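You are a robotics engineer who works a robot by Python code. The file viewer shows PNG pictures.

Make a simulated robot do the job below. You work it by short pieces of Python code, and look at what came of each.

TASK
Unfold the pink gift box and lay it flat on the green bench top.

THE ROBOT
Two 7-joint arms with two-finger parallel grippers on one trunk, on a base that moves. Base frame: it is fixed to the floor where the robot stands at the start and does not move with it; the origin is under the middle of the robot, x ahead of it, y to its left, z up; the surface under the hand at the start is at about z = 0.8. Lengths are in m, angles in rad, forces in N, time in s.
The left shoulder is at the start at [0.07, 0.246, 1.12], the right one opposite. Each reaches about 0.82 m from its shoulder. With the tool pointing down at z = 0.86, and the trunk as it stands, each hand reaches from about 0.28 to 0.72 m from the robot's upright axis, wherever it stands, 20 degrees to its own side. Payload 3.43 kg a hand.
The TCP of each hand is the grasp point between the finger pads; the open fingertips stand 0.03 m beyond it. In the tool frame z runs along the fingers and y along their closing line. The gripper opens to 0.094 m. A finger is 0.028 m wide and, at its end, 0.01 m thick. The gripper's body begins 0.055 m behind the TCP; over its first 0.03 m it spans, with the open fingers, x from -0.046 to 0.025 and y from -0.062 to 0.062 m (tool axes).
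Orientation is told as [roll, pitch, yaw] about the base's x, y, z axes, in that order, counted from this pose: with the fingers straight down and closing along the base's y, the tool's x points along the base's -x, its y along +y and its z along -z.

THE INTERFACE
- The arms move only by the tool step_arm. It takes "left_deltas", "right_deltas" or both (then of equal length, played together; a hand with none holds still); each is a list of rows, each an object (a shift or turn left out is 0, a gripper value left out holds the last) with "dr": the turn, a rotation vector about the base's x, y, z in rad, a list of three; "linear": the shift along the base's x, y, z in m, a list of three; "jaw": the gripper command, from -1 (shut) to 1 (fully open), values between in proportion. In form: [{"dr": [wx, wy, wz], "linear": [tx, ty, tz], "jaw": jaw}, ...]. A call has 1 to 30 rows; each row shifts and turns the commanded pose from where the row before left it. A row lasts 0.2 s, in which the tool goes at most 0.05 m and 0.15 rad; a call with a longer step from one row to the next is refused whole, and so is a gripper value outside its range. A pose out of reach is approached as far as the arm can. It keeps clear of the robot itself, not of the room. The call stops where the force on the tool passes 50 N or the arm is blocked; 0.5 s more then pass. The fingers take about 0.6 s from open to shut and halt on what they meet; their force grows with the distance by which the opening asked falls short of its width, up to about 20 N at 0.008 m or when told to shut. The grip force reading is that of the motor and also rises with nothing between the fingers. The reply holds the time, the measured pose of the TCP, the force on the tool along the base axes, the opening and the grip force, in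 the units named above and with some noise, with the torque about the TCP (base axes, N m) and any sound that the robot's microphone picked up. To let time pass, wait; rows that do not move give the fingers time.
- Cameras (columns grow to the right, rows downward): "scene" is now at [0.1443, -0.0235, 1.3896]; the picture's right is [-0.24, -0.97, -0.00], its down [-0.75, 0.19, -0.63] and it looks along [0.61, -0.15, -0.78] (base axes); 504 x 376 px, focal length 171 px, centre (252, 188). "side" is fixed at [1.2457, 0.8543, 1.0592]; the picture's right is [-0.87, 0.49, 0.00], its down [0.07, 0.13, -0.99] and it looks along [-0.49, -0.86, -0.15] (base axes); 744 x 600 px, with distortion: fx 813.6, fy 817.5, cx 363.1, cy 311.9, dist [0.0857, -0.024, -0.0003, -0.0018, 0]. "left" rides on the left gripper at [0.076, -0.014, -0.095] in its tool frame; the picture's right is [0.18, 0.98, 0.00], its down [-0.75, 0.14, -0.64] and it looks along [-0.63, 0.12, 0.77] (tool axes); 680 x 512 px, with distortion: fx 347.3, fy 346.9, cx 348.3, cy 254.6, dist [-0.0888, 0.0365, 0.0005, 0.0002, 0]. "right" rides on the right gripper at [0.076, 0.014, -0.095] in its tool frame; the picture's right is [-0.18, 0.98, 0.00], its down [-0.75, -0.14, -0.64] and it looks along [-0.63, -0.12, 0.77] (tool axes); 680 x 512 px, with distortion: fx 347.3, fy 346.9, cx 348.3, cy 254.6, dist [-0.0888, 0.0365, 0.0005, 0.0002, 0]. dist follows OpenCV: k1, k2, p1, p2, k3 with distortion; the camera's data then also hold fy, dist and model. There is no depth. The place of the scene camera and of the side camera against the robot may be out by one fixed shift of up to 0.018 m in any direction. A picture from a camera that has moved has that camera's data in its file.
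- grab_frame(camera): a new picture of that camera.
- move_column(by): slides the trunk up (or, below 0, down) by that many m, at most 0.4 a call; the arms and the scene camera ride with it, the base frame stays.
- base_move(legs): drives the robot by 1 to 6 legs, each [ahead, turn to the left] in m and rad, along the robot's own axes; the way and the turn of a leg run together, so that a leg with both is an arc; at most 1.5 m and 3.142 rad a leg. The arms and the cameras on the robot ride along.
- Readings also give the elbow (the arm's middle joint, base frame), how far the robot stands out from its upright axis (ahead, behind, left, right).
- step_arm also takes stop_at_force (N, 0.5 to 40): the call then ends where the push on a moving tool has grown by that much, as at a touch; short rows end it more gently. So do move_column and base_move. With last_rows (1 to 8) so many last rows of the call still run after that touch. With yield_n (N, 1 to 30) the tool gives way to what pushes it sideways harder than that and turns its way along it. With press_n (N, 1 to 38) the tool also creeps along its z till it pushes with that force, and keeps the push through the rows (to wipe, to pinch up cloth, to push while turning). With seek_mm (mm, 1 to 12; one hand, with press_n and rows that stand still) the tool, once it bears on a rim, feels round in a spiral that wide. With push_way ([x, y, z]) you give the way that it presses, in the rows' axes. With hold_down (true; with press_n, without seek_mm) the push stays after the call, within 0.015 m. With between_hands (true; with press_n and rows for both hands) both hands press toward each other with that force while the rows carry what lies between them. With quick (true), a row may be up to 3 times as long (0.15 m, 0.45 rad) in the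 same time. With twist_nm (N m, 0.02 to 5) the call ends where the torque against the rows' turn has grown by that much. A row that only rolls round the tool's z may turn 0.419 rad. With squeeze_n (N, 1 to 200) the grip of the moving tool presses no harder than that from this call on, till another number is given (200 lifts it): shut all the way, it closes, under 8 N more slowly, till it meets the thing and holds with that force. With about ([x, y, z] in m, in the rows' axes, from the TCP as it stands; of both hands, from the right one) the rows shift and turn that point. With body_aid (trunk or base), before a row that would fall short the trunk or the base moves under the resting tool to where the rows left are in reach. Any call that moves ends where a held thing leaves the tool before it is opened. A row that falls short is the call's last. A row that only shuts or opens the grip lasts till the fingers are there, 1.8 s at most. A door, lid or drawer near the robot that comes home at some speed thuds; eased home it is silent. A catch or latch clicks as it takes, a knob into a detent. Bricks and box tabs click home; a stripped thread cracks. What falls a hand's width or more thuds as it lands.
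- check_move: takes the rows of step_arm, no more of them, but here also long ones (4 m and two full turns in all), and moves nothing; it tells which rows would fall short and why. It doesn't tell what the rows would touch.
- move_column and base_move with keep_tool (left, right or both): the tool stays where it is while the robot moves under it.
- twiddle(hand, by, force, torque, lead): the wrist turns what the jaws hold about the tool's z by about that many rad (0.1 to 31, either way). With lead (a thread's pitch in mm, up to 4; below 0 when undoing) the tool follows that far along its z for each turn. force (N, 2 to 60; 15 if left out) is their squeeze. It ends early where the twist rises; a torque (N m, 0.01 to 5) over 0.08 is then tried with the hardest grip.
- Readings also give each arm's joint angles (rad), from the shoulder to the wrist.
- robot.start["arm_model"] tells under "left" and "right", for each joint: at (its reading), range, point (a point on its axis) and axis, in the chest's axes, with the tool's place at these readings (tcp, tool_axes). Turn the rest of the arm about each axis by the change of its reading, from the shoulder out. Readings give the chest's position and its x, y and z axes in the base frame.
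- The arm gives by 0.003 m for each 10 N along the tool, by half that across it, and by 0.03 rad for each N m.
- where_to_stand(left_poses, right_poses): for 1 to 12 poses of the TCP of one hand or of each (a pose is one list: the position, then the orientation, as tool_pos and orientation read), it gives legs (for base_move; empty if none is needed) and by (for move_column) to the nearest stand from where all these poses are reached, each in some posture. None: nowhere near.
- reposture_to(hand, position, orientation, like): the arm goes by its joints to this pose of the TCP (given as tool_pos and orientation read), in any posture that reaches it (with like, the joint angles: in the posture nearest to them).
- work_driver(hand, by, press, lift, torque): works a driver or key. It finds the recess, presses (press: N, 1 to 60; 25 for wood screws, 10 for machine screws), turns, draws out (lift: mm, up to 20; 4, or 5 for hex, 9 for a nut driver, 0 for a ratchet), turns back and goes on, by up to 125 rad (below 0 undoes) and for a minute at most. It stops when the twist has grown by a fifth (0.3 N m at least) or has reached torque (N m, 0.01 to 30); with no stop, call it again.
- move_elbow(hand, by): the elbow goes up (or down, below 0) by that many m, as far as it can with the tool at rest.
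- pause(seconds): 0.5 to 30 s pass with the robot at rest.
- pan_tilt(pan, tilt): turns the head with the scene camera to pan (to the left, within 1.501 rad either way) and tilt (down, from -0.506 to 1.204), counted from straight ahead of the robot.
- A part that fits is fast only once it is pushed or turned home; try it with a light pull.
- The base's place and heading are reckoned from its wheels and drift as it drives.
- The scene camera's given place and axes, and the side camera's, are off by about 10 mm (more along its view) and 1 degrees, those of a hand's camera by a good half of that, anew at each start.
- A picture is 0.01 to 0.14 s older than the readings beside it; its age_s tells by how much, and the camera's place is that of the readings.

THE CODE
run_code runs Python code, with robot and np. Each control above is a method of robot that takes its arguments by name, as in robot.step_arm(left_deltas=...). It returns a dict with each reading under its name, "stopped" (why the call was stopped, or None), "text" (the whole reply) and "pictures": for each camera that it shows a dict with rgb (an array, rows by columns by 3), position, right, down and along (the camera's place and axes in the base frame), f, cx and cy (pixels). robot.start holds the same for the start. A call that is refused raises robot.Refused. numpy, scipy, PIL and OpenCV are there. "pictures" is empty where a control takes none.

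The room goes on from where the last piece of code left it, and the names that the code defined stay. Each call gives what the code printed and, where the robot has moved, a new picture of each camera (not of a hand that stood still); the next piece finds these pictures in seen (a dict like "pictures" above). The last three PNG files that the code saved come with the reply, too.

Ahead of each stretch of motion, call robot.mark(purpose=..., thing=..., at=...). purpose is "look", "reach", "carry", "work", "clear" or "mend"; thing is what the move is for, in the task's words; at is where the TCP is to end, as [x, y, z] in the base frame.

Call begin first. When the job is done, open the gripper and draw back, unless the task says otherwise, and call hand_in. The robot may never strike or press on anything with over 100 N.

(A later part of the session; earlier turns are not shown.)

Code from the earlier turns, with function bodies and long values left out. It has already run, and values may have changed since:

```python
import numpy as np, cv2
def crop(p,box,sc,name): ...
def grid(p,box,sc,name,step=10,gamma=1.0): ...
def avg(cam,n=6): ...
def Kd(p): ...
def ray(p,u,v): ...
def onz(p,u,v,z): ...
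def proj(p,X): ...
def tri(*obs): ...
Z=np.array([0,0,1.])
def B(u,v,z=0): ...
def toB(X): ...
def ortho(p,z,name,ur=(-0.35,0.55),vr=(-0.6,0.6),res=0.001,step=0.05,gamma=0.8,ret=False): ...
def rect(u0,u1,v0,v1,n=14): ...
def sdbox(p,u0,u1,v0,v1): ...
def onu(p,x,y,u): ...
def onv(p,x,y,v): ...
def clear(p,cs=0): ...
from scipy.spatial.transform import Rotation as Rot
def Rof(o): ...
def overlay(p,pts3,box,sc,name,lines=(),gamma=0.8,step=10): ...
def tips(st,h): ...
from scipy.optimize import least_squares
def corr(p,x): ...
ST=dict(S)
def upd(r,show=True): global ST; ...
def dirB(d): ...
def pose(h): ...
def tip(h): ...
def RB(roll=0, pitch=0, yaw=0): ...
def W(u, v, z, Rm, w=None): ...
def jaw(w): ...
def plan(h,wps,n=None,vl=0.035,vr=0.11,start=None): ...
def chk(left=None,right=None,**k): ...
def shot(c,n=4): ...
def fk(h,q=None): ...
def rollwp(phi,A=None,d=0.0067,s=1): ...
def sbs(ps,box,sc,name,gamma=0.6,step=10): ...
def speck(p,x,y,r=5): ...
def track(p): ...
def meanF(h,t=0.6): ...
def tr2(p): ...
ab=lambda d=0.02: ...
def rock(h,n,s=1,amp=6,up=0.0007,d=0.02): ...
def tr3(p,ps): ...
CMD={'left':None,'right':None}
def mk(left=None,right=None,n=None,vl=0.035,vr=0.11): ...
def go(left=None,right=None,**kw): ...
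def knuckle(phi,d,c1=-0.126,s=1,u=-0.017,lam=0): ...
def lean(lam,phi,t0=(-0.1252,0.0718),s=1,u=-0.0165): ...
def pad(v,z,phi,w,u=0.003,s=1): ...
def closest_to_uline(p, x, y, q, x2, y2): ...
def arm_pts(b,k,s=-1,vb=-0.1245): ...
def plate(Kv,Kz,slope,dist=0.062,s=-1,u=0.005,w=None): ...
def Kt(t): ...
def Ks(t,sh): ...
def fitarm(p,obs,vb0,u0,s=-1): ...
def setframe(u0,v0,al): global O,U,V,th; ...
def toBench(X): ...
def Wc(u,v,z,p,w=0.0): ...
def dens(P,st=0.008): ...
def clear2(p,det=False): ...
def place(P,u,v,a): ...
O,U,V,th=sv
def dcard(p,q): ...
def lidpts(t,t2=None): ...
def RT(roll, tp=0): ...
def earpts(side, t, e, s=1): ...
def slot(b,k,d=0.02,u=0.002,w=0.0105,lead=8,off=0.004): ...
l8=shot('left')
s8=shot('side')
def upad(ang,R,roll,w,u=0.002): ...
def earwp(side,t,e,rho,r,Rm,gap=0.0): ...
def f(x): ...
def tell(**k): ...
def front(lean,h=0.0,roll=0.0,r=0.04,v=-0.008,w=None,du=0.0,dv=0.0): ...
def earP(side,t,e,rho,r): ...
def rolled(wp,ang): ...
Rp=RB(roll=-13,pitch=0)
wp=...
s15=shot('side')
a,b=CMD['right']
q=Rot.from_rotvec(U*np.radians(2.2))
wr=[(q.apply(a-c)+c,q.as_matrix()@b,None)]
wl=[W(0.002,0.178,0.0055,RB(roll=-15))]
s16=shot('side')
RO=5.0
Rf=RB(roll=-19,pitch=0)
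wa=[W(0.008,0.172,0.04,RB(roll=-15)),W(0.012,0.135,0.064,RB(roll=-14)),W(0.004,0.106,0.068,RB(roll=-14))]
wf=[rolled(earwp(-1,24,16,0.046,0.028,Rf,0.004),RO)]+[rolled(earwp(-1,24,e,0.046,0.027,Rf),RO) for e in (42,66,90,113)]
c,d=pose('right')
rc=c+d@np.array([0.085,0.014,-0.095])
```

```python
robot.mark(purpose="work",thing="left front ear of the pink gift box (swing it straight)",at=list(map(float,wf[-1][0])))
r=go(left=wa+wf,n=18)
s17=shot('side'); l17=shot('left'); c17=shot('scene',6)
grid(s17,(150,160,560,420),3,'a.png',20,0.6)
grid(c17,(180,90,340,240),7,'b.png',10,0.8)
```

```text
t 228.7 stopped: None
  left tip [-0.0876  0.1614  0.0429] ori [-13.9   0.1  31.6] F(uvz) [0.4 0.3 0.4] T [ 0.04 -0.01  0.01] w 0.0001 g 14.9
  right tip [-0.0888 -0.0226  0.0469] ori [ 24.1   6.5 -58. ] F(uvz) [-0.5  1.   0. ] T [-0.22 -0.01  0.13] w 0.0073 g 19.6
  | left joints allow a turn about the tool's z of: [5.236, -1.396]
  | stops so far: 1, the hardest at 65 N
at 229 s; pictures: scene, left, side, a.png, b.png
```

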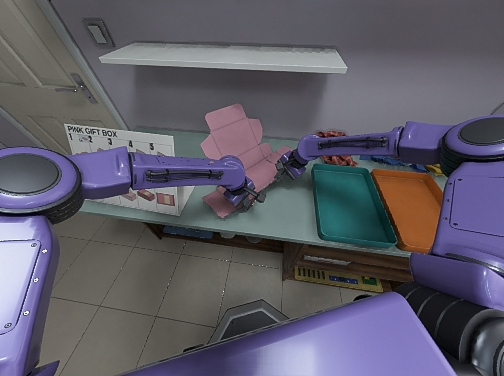

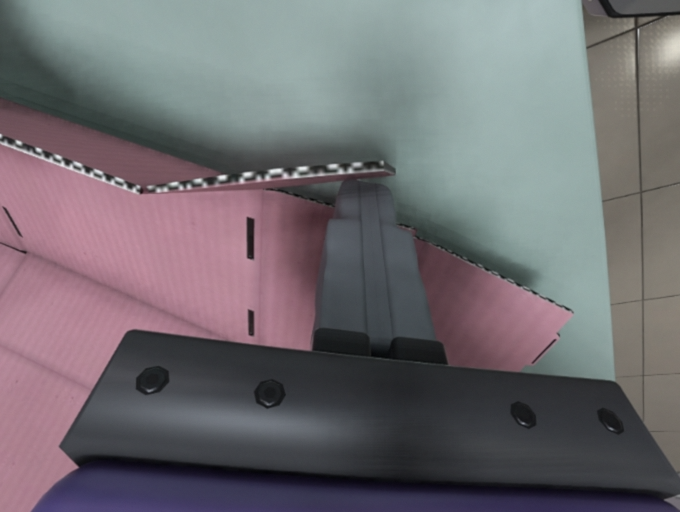

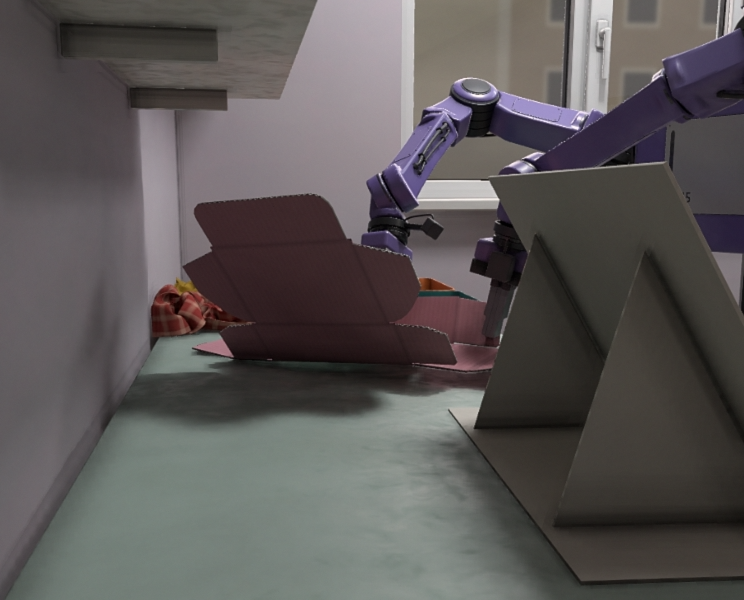

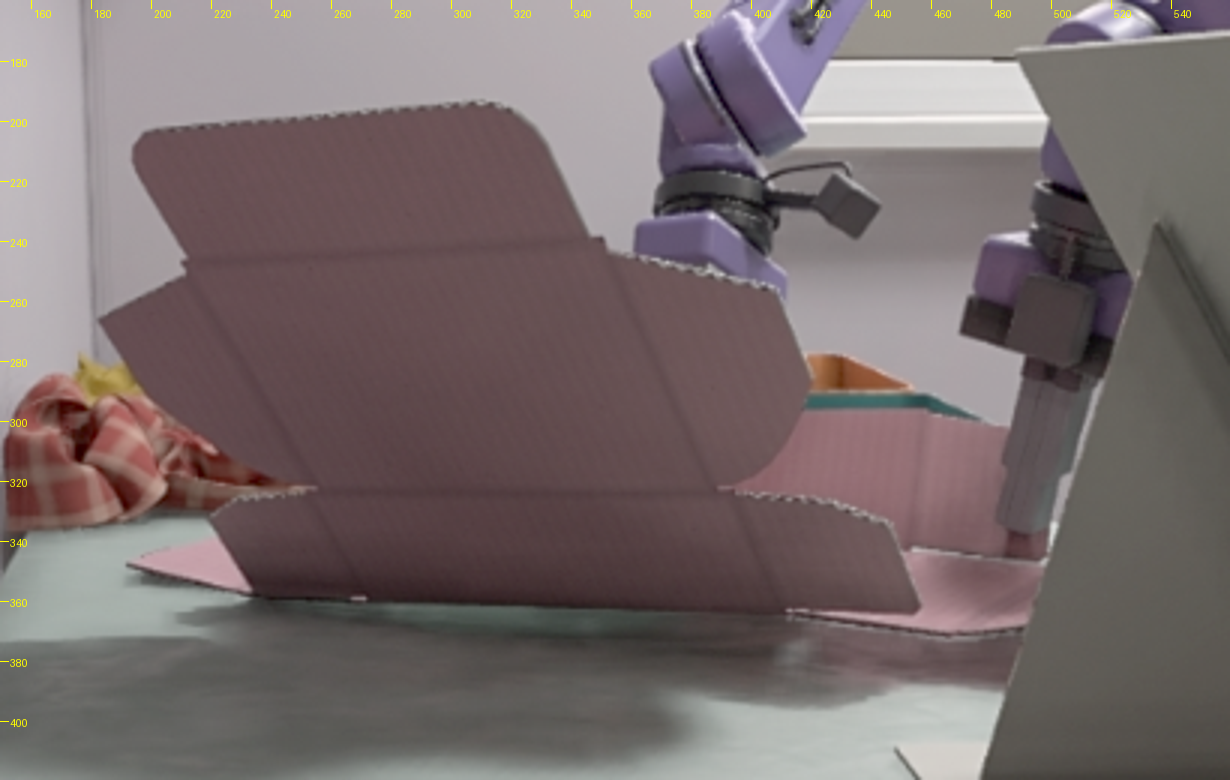

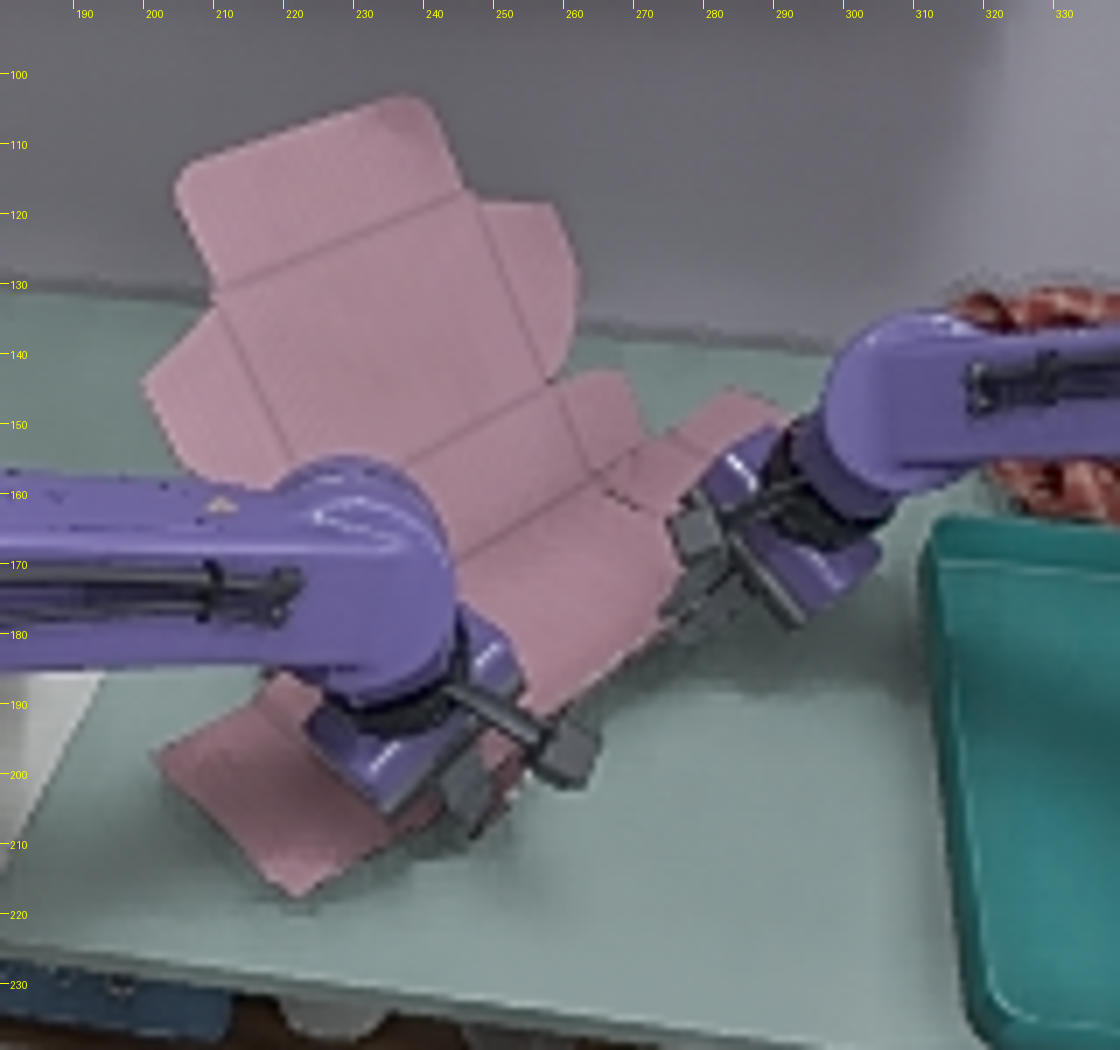

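```python
a,b=CMD['right']; q=Rot.from_rotvec(U*np.radians(-4.6)); c=B(0,-0.165,0)
G0=(q.apply(a-c)+c,q.as_matrix()@b); print('ref tip',toB(G0[0]+0.03*G0[1][:,2]).round(4))
def fw(lean,h,roll=0.0,w=None,du=0.0,dv=0.0):
    H=B(-0.073,0,0.001); q=Rot.from_rotvec(V*np.radians(-(lean-24)))
    a=q.apply(G0[0]-H)+H+Z*h+U*(0.145-np.sqrt(0.145**2-h*h)+du)+V*dv; b=q.as_matrix()@G0[1]
    q=Rot.from_rotvec(U*np.radians(roll)); c=B(0,-0.165,0)
    return (q.apply(a-c)+c,q.as_matrix()@b,w)
wl=[W(-0.06,0.165,0.06,RB(roll=-13)),W(-0.02,0.16,0.11,RB(roll=-10,pitch=-5)),W(0.03,0.15,0.135,RB(roll=-8,pitch=-12))]
wr1=[fw(30,0.004,3.0,du=-0.001,dv=0.002)]
D=dict(du=-0.003,dv=0.005)
wr2=[fw(40,0.018,1.0,**D),fw(54,0.038,**D),fw(68,0.063,**D),fw(79,0.087,**D)]
wr3=[fw(72,0.05,**D),fw(66,0.022,**D)]
for a,b,_ in wr1+wr2+wr3:
    print('tip',toB(a+0.03*b[:,2]).round(3),'wrist bench',toBench(a-0.19*b[:,2]).round(3),'rail low',min([toBench(a-0.055*b[:,2]+s*0.062*b[:,1]+x*b[:,0]).round(3).tolist() for s in(1,-1) for x in(-0.046,0.025)],key=lambda p:p[2]+p[1]*0.1))
tell(left=wl,right=wr1,n=7)
tell(right=wr1+wr2+wr3,n=28)
```

```text
ref tip [-0.0891 -0.0188  0.0354]
tip [-0.094 -0.019  0.045] wrist bench [-0.001 -0.299  0.235] rail low [0.032, -0.307, 0.083]
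tip [-0.1   -0.015  0.05 ] wrist bench [-0.033 -0.323  0.218] rail low [0.021, -0.313, 0.073]
tip [-0.102 -0.014  0.061] wrist bench [-0.06  -0.351  0.19 ] rail low [0.017, -0.316, 0.059]
tip [-0.097 -0.014  0.078] wrist bench [-0.072 -0.368  0.16 ] rail low [0.022, -0.309, 0.051]
tip [-0.084 -0.014  0.095] wrist bench [-0.072 -0.368  0.136] rail low [0.034, -0.294, 0.049]
tip [-0.103 -0.014  0.062] wrist bench [-0.079 -0.377  0.13 ] rail low [0.019, -0.313, 0.028]
tip [-0.109 -0.014  0.038] wrist bench [-0.078 -0.375  0.127] rail low [0.014, -0.32, 0.014]
every row is in reach
every row is in reach
at 229 s; pictures: scene, side
```

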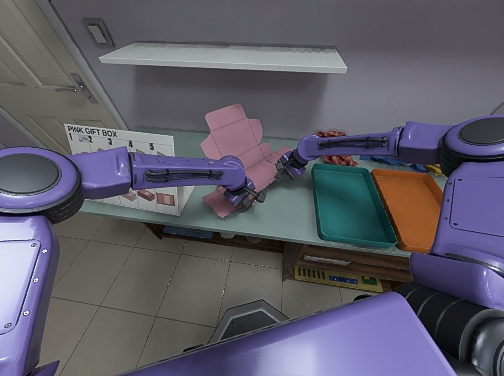

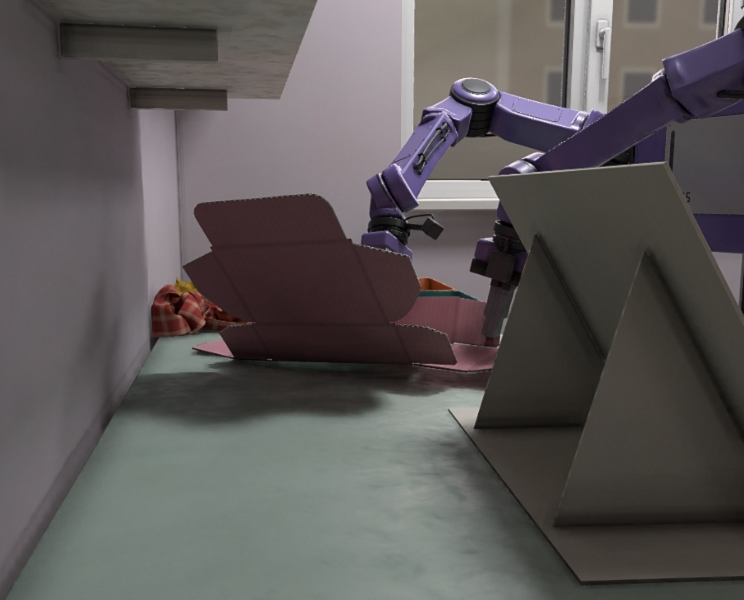

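```python
robot.mark(purpose="work",thing="front wall of the pink gift box (fold it down and bend its crease past flat)",at=list(map(float,wr2[-1][0])))
r=go(left=wl,right=wr1,n=6)
if not r['stopped']: r=go(right=wr2,n=16)
s18=shot('side'); l18=shot('left'); c18=shot('scene',6); p18=shot('right')
grid(s18,(100,200,560,460),2.8,'a.png',20,0.6)
grid(c18,(170,100,340,240),7,'b.png',10,0.8)
```

```text
t 230.5 stopped: None
  left tip [0.0288 0.15   0.1362] ori [ -8.  -11.3  33.1] F(uvz) [-0.4 -0.5  0. ] T [-0.01  0.02  0.01] w 0.0001 g 15.9
  right tip [-0.0934 -0.0194  0.0467] ori [ 30.3   5.2 -57.9] F(uvz) [ 0.3  0.2 -0.3] T [-0.09  0.05  0.04] w 0.0073 g 19.9
  | left joints allow a turn about the tool's z of: [5.236, -1.396]
  | right joints allow a turn about the tool's z of: [2.967, -4.887]
  | stops so far: 1, the hardest at 65 N
t 234.2 stopped: None
  left tip [0.0288 0.1498 0.1363] ori [ -8.  -11.5  33.1] F(uvz) [-0.2 -0.1 -0.7] T [0.01 0.02 0.  ] w 0.0001 g 16.0
  right tip [-0.0842 -0.0123  0.0935] ori [ 78.7   1.  -56.3] F(uvz) [ 0.2 -0.2 -0.3] T [0.03 0.14 0.01] w 0.0074 g 19.4
  | right joints allow a turn about the tool's z of: [4.887, -5.411]
  | stops so far: 1, the hardest at 65 N
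at 234 s; pictures: scene, right, left, side, a.png, b.png
```

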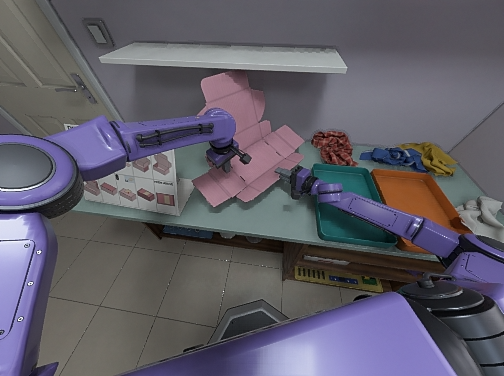

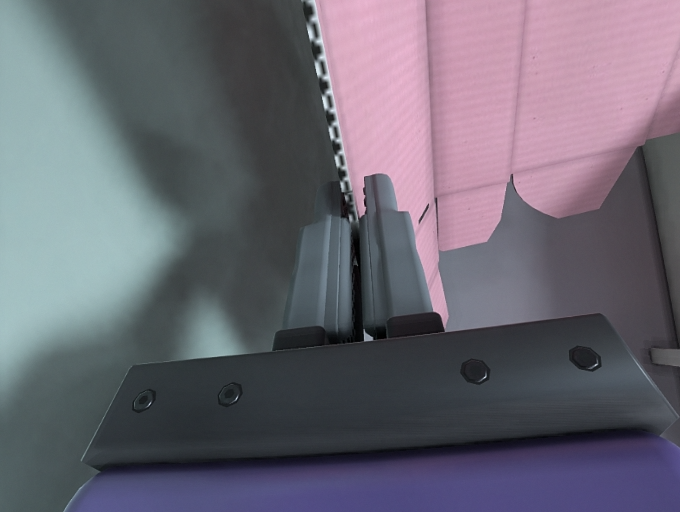

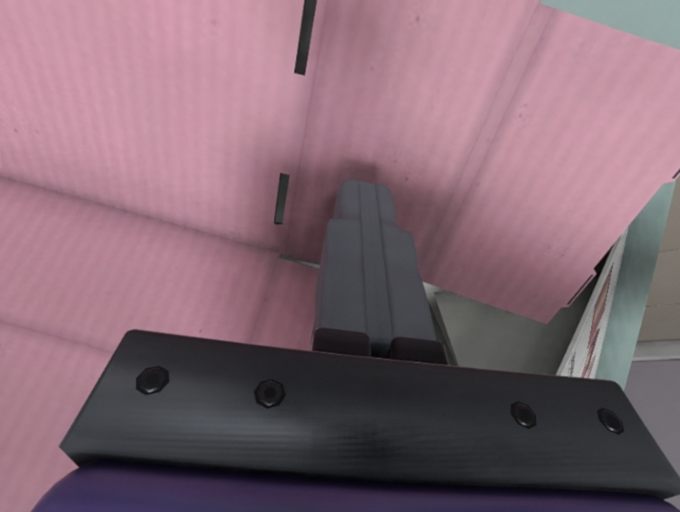

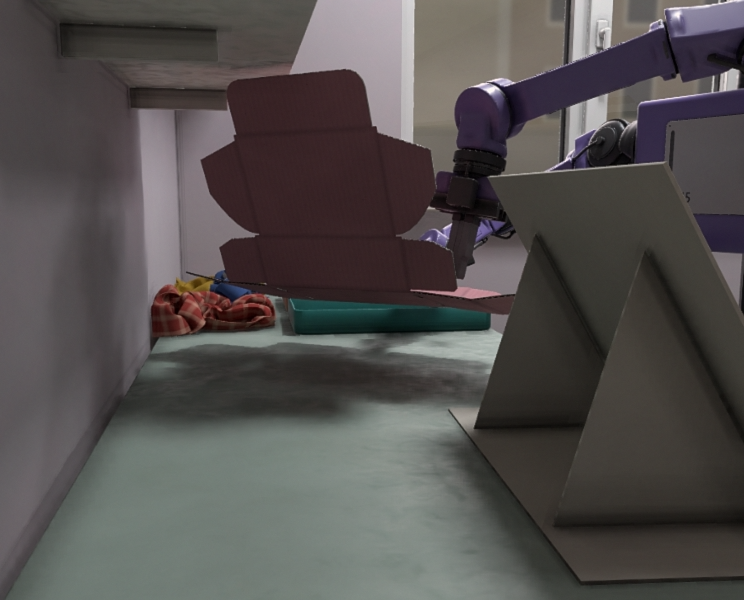

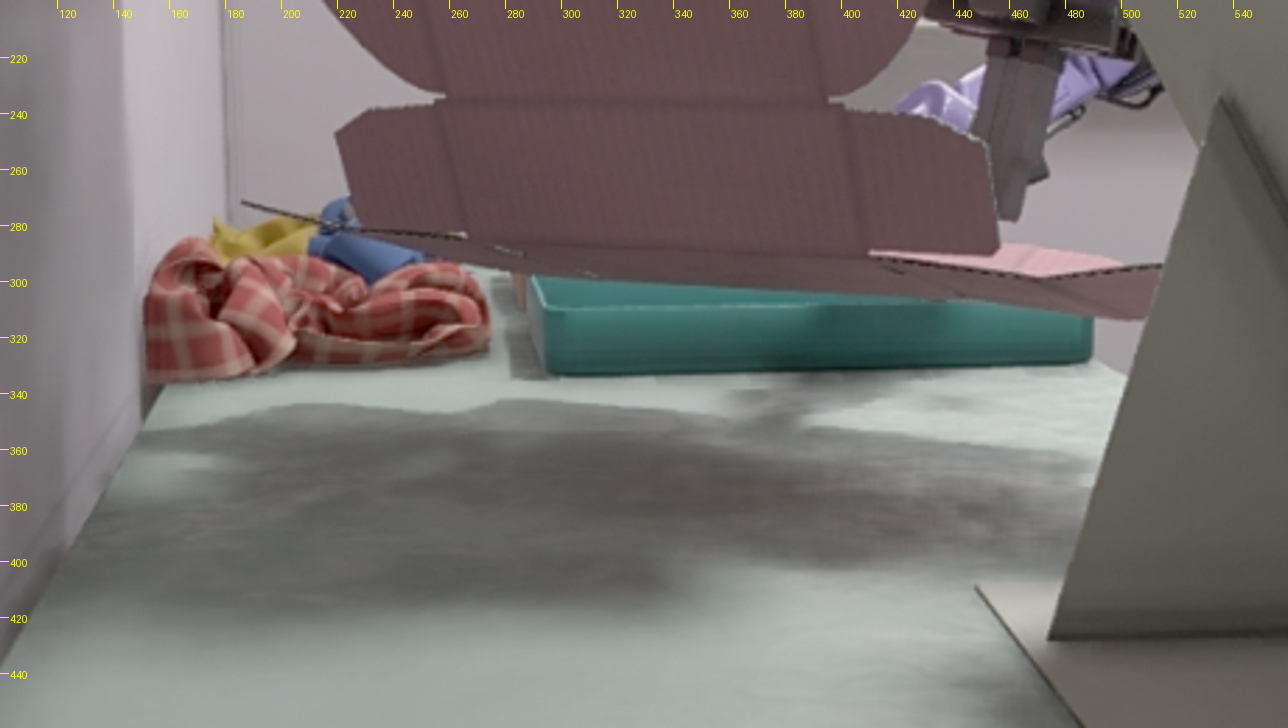

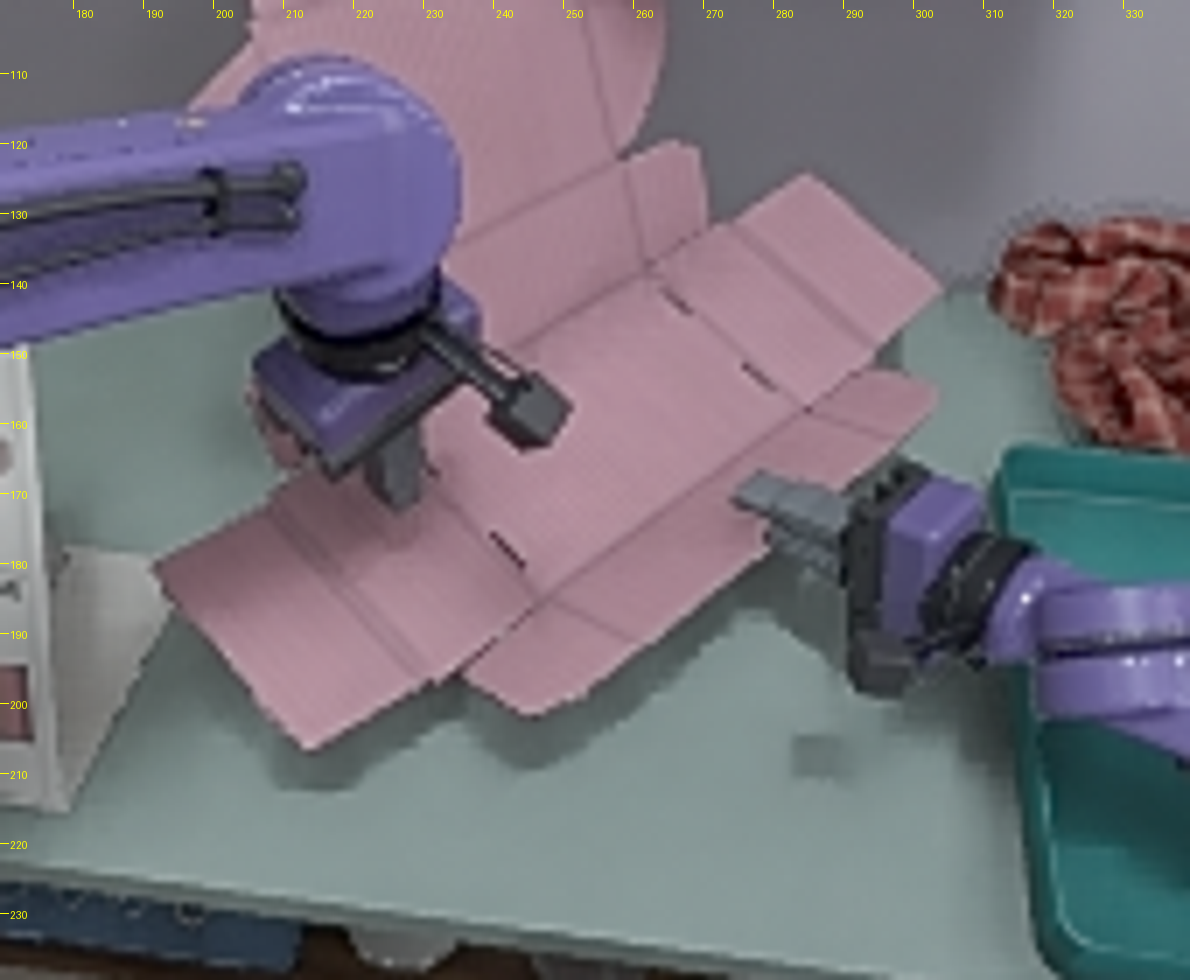

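```python
def chain(phi,bw,ld,Hu,Hz):
    p0=np.array([Hu,Hz]); d=lambda a:np.array([np.cos(np.radians(a)),np.sin(np.radians(a))])
    p1=p0+0.146*d(phi); p2=p1+0.076*d(bw); p3=p2+0.142*d(ld); p4=p3+0.072*d(ld); return p0,p1,p2,p3,p4
def f(x):
    phi,bw,ld,Hu,Hz,dv,ro,dx,dy=x; p=chain(phi,bw,ld,Hu,Hz)
    P=lambda i,v:B(p[i][0],v+dv,p[i][1]+v*np.radians(ro))
    a=proj(s18,np.array([P(1,0.115),P(1,-0.115),P(2,0.114),P(2,-0.114),P(3,0.116),P(3,-0.116)]))+[dx,dy]-np.array([(411,290),(266,283.5),(402,235.5),(258,233.5),(377,127),(234,135)])
    b=proj(l18,np.array([P(1,0.115)]))-np.array([(279,257)])
    return np.r_[a.ravel(),0.3*b.ravel(),(Hu+0.047)/0.002,(Hz-0.086)/0.002,(dx+1.5)/1.5,(dy+7.5)/1.0]
r=least_squares(f,[13,60,60,-0.047,0.088,0.005,0,-2,-8]); print(r.x.round(4),r.fun.round(1)); X18=r.x
p=chain(*r.x[:5]); print([q.round(3) for q in p],'tuck corners bench',[toBench(B(p[4][0],v,p[4][1])).round(3) for v in(-0.1,0.1)])
print('right elbow',toBench(ST['right_elbow']),[toBench(q).round(3) for q in fk('right')[3:]])
for v,ro,pi in ((0.095,-15,-10),(0.095,-25,-10),(0.095,-30,-12),(0.095,-25,-20)):
    print(v,ro,pi); w=W(0.12,v,0.005,RB(roll=ro,pitch=pi)); tell(left=[W(0.06,v,0.03,RB(roll=ro,pitch=pi)),w],n=12)
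    print('  forearm-card',dcard(np.array(ST['left_elbow']),w[0]-0.19*w[1][:,2]),'cam',toB(w[0]+w[1]@np.array([0.085,-0.014,-0.095])).round(3))
```

```text
[13.6057 75.6784 66.3553 -0.051   0.085  -0.0022  1.1095  1.3245 -7.2375] [-1.   1.2 -0.9  0.6  1.4 -0.6 -1.3 -0.5  7.4 -1.  -6.9 -0.  -0.7 -1.1
 -2.  -0.5  1.9  0.3]
[array([-0.051,  0.085]), array([0.091, 0.119]), array([0.11 , 0.193]), array([0.167, 0.323]), array([0.196, 0.389])] tuck corners bench [array([ 0.288, -0.018,  0.389]), array([0.129, 0.102, 0.389])]
right elbow [-0.2765 -0.6242  0.2123] [array([-0.277, -0.623,  0.211]), array([-0.197, -0.553,  0.178]), array([-0.073, -0.368,  0.136]), array([-0.042, -0.323,  0.125]), array([ 0.033, -0.214,  0.099])]
0.095 -15 -10
left hand would fall short: row 11, 12 (row 11: the arm is stretched; short by 0.004 m and 0.0 rad; the last pose is in reach with the trunk moved by -0.1 m; with body_aid the robot looks for a place from which the rows are in reach)
  forearm-card 0.107 cam [0.015 0.11  0.113]
0.095 -25 -10
every row is in reach
  forearm-card 0.093 cam [0.015 0.128 0.109]
0.095 -30 -12
every row is in reach
  forearm-card 0.091 cam [0.011 0.135 0.103]
0.095 -25 -20
every row is in reach
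  forearm-card 0.122 cam [-0.003  0.12   0.091]
at 234 s; pictures: scene, side
```

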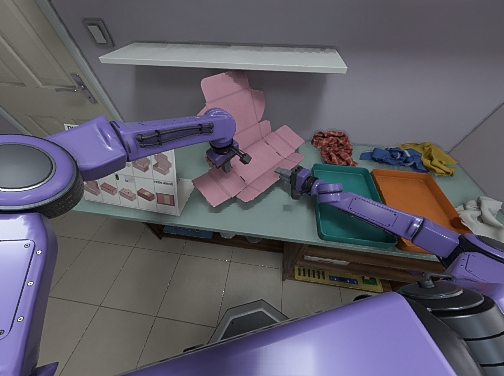

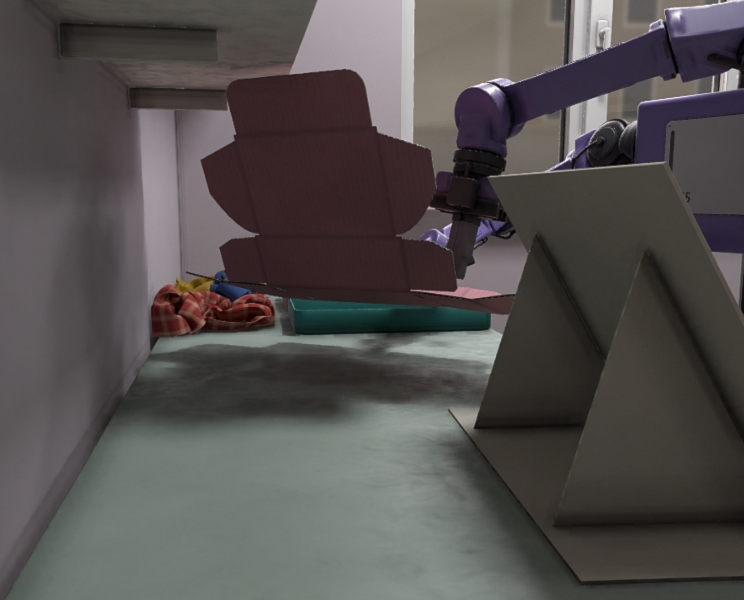

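```python
Rl=RB(roll=-25,pitch=-10)
wl=[W(0.052,0.108,0.130,RB(roll=-17,pitch=-10)),W(0.070,0.096,0.094,RB(roll=-22,pitch=-10)),W(0.072,0.095,0.054,Rl),W(0.078,0.095,0.024,Rl),W(0.104,0.095,0.011,Rl),W(0.116,0.095,0.0055,Rl)]
tell(left=wl,n=16)
robot.mark(purpose="work",thing="back wall and lid of the pink gift box (press them down flat)",at=list(map(float,wl[-1][0])))
r=go(left=wl,n=16)
s19=shot('side'); l19=shot('left'); c19=shot('scene',6); p19=shot('right')
grid(s19,(100,200,560,460),2.8,'a.png',20,0.6)
grid(c19,(170,100,340,240),7,'b.png',10,0.8)
```

```text
every row is in reach
t 237.8 stopped: None
  left tip [0.1129 0.0962 0.0077] ori [-25.   -8.6  35.8] F(uvz) [-2.8 -0.2  4.1] T [-0.04  0.17  0.  ] w 0.0001 g 15.6
  right tip [-0.0843 -0.012   0.0937] ori [ 79.2   0.8 -56.4] F(uvz) [ 3.9  0.2 -1.9] T [-0.17  0.18 -0.13] w 0.0073 g 19.7
  | left joints allow a turn about the tool's z of: [4.538, -1.571]
  | stops so far: 1, the hardest at 65 N
at 238 s; pictures: scene, left, side, a.png, b.png
```

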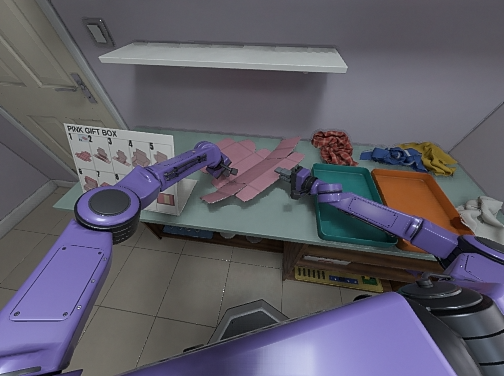

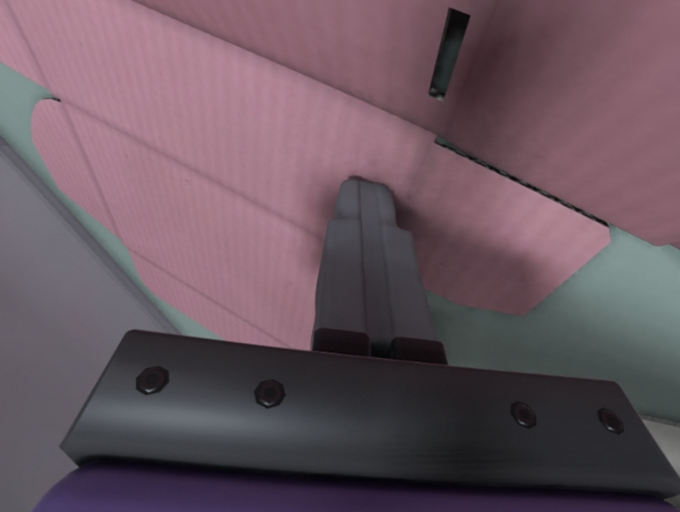

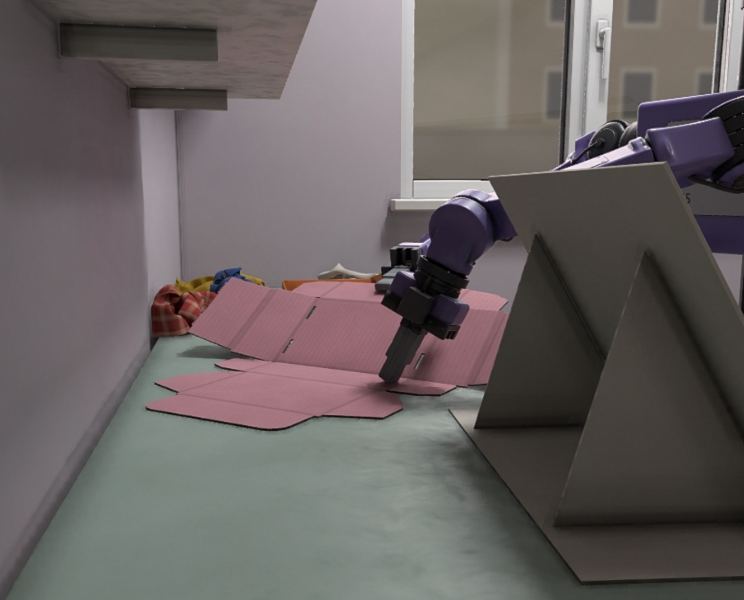

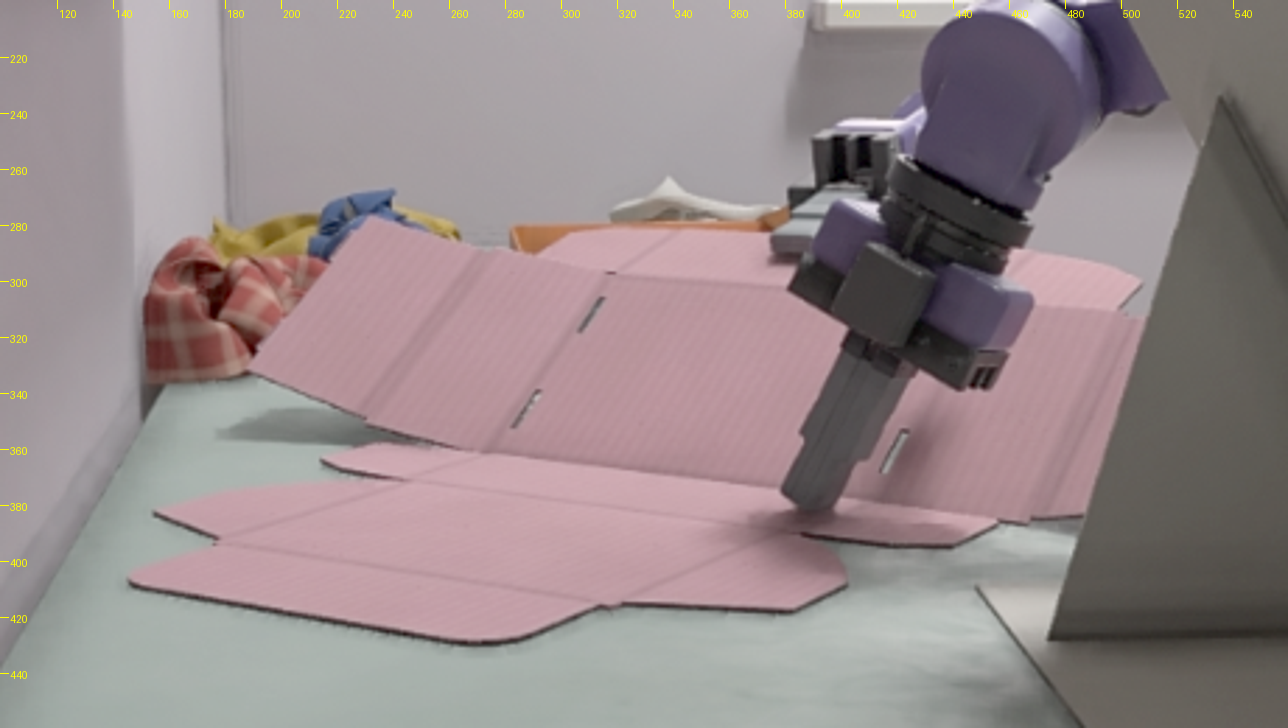

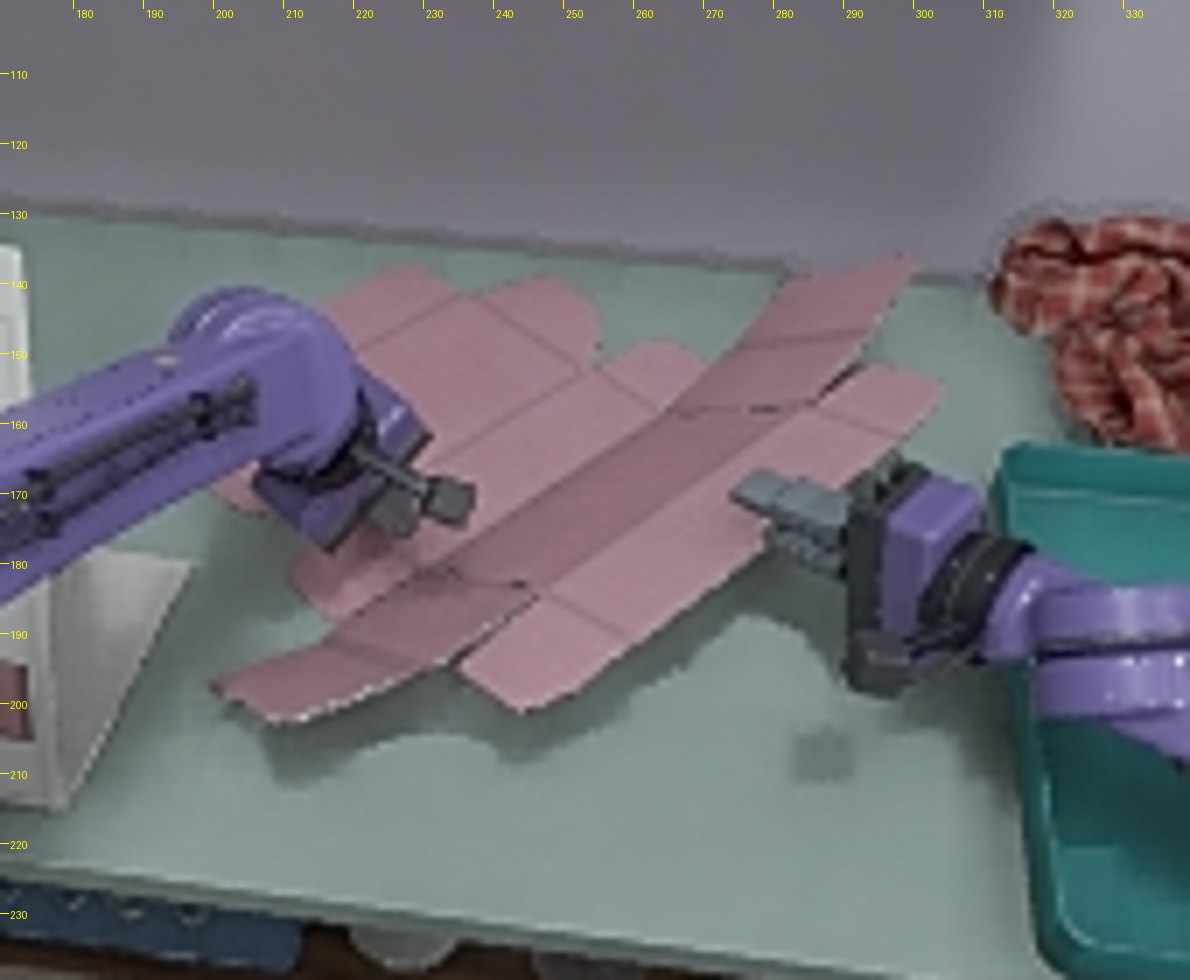

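```python
def fpad(al,lean,w,dz=0.0,v=-0.014):
    a=np.radians(al); s=np.radians(max(al-4,0)); l=np.radians(lean)
    P=np.array([0.0685-0.146*np.cos(a)-0.034*np.cos(s),0.002+0.146*np.sin(a)+0.034*np.sin(s)+dz])
    return W(P[0]-np.cos(l)*w/2,v,P[1]-np.sin(l)*w/2,RB(pitch=-lean,yaw=-90),w)
wr=[fw(73,0.068,**D),fw(66,0.056,w=0.009,**D),fpad(18,54,0.024),fpad(14,38,0.038),fpad(9,20,0.048),fpad(4,6,0.055),fpad(0,-2,0.056,dz=-0.0015)]
for a,b,w in wr:
    w=w or 0.007; t=a+0.03*b[:,2]
    print('tip',toB(t).round(3),'low finger z',min((t+s*(w/2+0.01)*b[:,1])[2]-0.8 for s in(1,-1)).round(3),'corners',[min([toBench(a-d*b[:,2]+s*0.06*b[:,1]-0.025*b[:,0]).round(3).tolist() for s in(1,-1)],key=lambda p:p[1]) for d in(0.055,0.10)])
tell(right=wr,n=20)
```

```text
tip [-0.096 -0.014  0.079] low finger z 0.067 corners [[0.007, -0.294, 0.046], [-0.017, -0.329, 0.059]]
tip [-0.1   -0.014  0.072] low finger z 0.059 corners [[0.003, -0.299, 0.051], [-0.02, -0.333, 0.069]]
tip [-0.11  -0.014  0.046] low finger z 0.028 corners [[-0.007, -0.309, 0.047], [-0.029, -0.338, 0.074]]
tip [-0.122 -0.014  0.032] low finger z 0.014 corners [[-0.011, -0.314, 0.062], [-0.028, -0.336, 0.097]]
tip [-0.132 -0.014  0.02 ] low finger z 0.008 corners [[-0.009, -0.311, 0.079], [-0.018, -0.324, 0.121]]
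tip [-0.138 -0.014  0.009] low finger z 0.005 corners [[-0.003, -0.303, 0.088], [-0.005, -0.307, 0.132]]
tip [-0.139 -0.014  0.001] low finger z 0.0 corners [[0.004, -0.294, 0.089], [0.005, -0.293, 0.133]]
every row is in reach
at 238 s; pictures: scene, side
```

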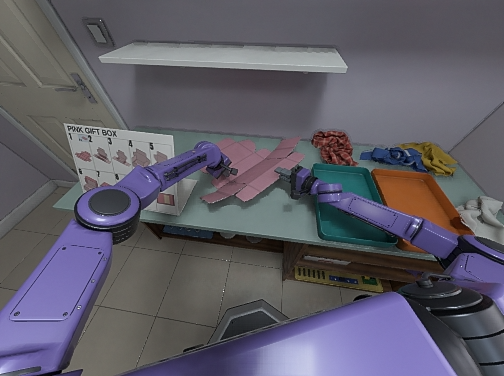

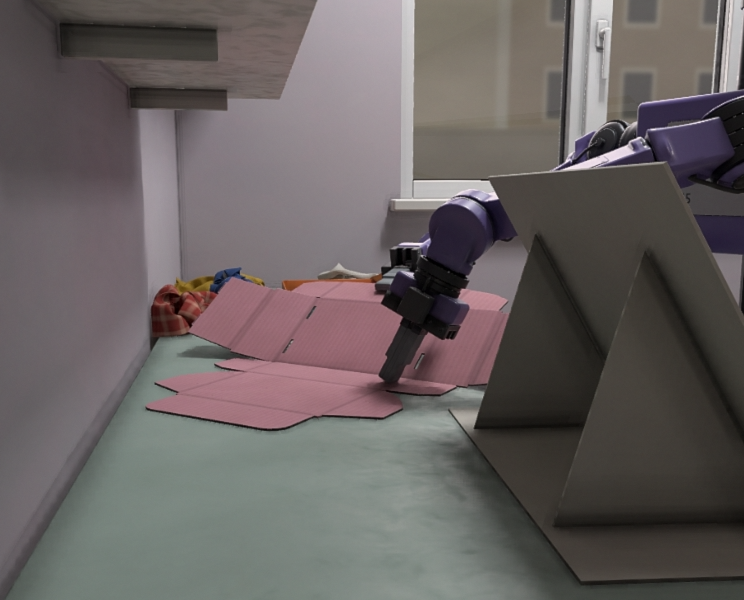

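```python
wr[-1]=fpad(0,-2,0.056,dz=-0.0008)
robot.mark(purpose="work",thing="front wall of the pink gift box (lay it flat on the bench)",at=list(map(float,wr[-1][0])))
r=go(right=wr,n=20)
s20=shot('side'); l20=shot('left'); c20=shot('scene',6); p20=shot('right')
grid(s20,(100,250,560,460),2.8,'a.png',20,0.6)
grid(c20,(170,100,340,240),7,'b.png',10,0.8)
```

```text
t 242.3 stopped: None
  left tip [0.1141 0.0949 0.0092] ori [-25.2  -8.9  35.9] F(uvz) [-1.1 -1.4  3.2] T [-0.05  0.03  0.01] w 0.0001 g 15.5
  right tip [-0.1401 -0.014   0.0038] ori [ -1.7  -0.1 -58.2] F(uvz) [-0.2  0.6  3.8] T [ 0.04 -0.12 -0.04] w 0.0556 g 0.3
  | right joints allow a turn about the tool's z of: [0.698, -5.411]
  | stops so far: 1, the hardest at 65 N
at 242 s; pictures: scene, right, side, a.png, b.png
```

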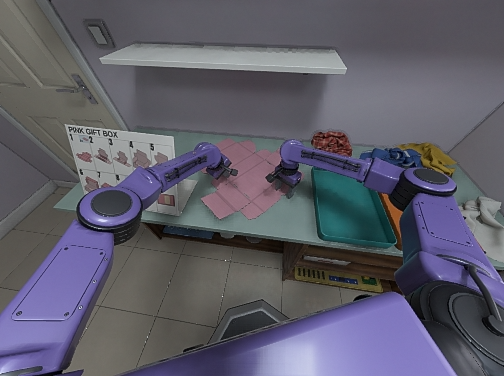

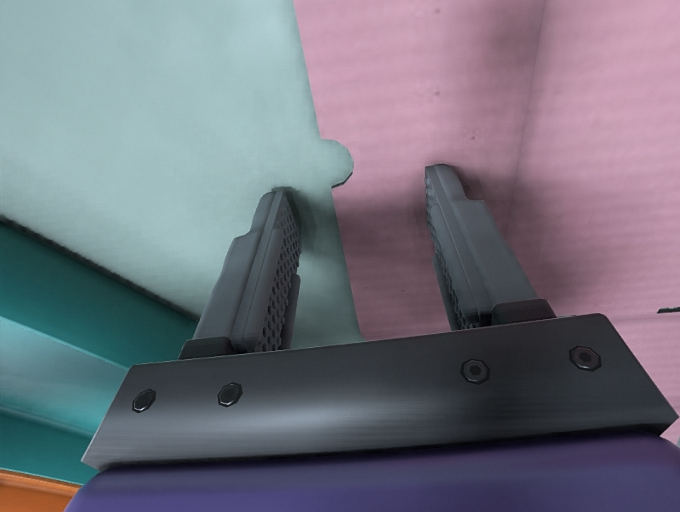

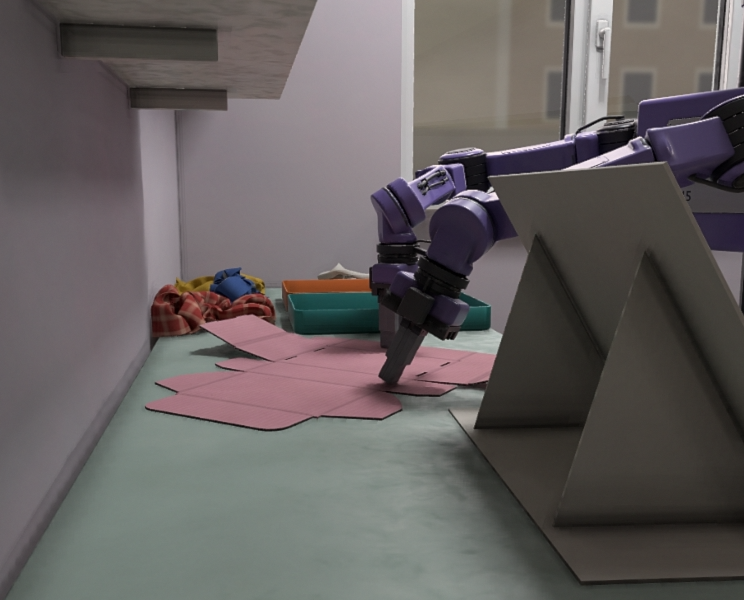

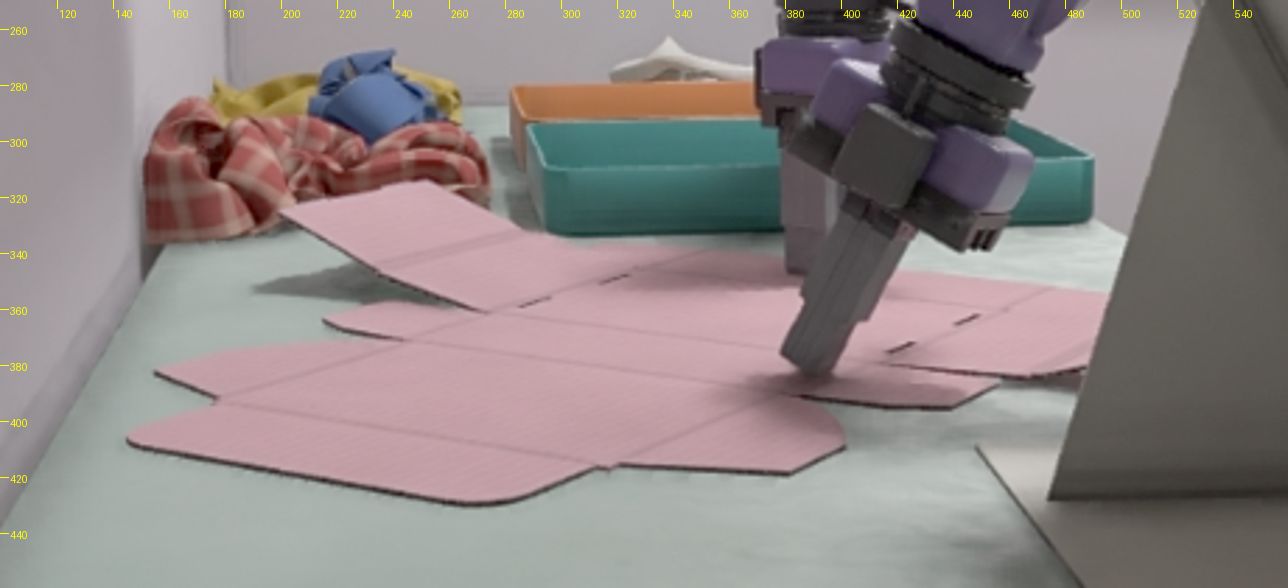

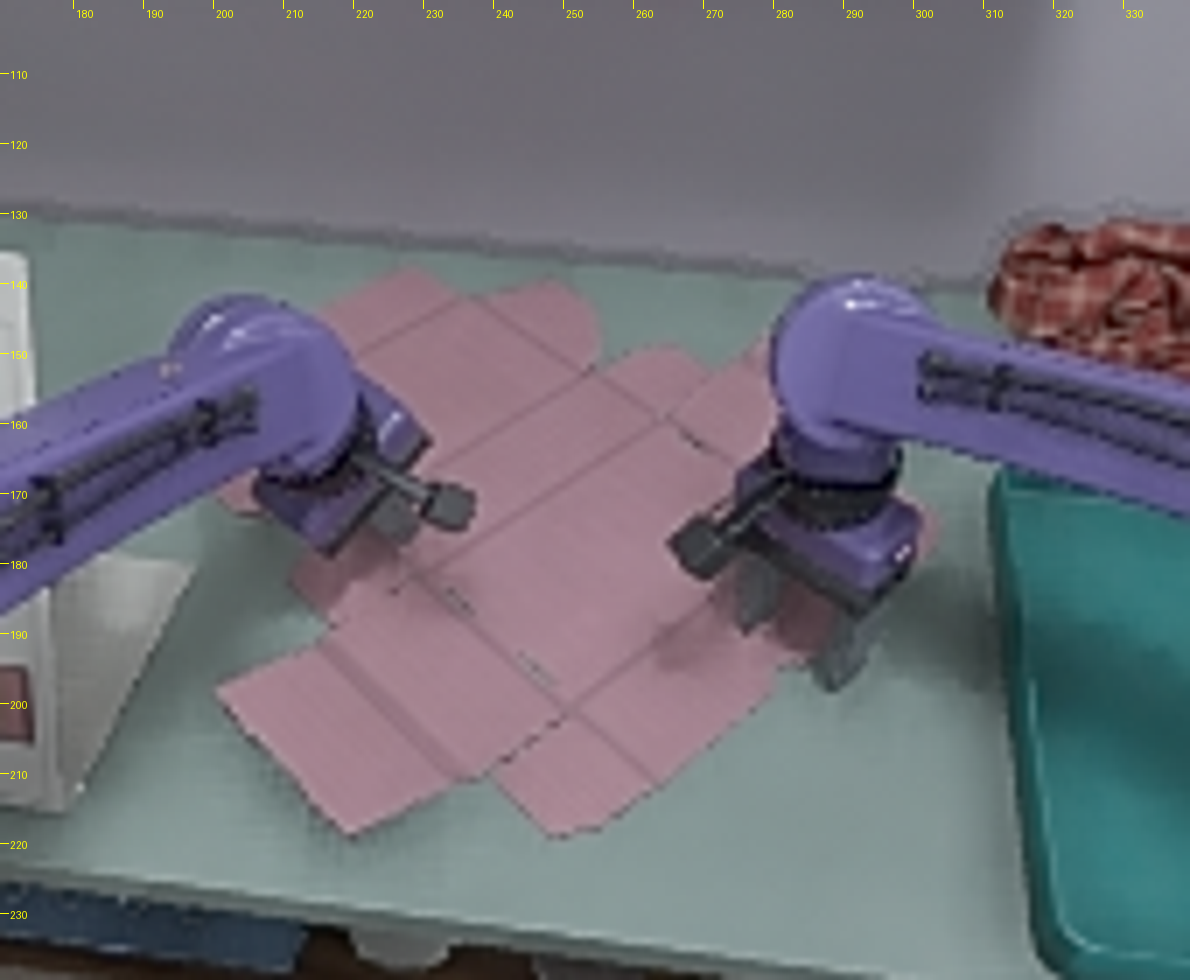

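```python
Rr=RB(roll=-18,pitch=-20,yaw=-90)
wr=[W(-0.136,-0.022,0.035,RB(roll=-2,pitch=-2,yaw=-90),0.05),W(-0.10,-0.10,0.06,RB(roll=-10,pitch=-12,yaw=-90),0.01),W(-0.04,-0.21,0.066,Rr,0.0),W(-0.028,-0.232,0.045,Rr,0.0),W(-0.028,-0.233,0.0075,Rr,0.0)]
Rl=RB(roll=-4,pitch=-2)
wl=[W(0.108,0.105,0.035,RB(roll=-24,pitch=-10)),W(0.06,0.17,0.045,RB(roll=-15,pitch=-7)),W(0.012,0.236,0.035,Rl),W(0.008,0.24,0.022,Rl),W(0.008,0.24,0.002,Rl)]
tell(left=wl,right=wr,n=18)
for a,b,_ in wr: print('wrist bench',toBench(a-0.19*b[:,2]).round(3),'lowest corner',round(min((a+0.03*b[:,2]+b@np.array([sx*0.0125,sy*0.009,0]))[2] for sx in(1,-1) for sy in(1,-1))-0.8,4))
for a,b,_ in wl: print('hand-card',dcard(a-0.19*b[:,2],a))
print('bracket',toBench(tri((s8,227,108),(l8,82,62))[0]),tri((s8,227,108),(l8,82,62))[1])
```

```text
every row is in reach
wrist bench [ 0.016 -0.237  0.255] lowest corner 0.0342
wrist bench [ 0.053 -0.268  0.272] lowest corner 0.056
wrist bench [ 0.138 -0.294  0.263] lowest corner 0.0592
wrist bench [ 0.163 -0.298  0.242] lowest corner 0.0382
wrist bench [ 0.164 -0.298  0.204] lowest corner 0.0007
hand-card 0.106
hand-card 0.118
hand-card 0.125
hand-card 0.126
hand-card 0.125
bracket [ 0.2946 -0.1954  0.3518] [0.0272, 0.0272]
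at 242 s; pictures: scene, side
```

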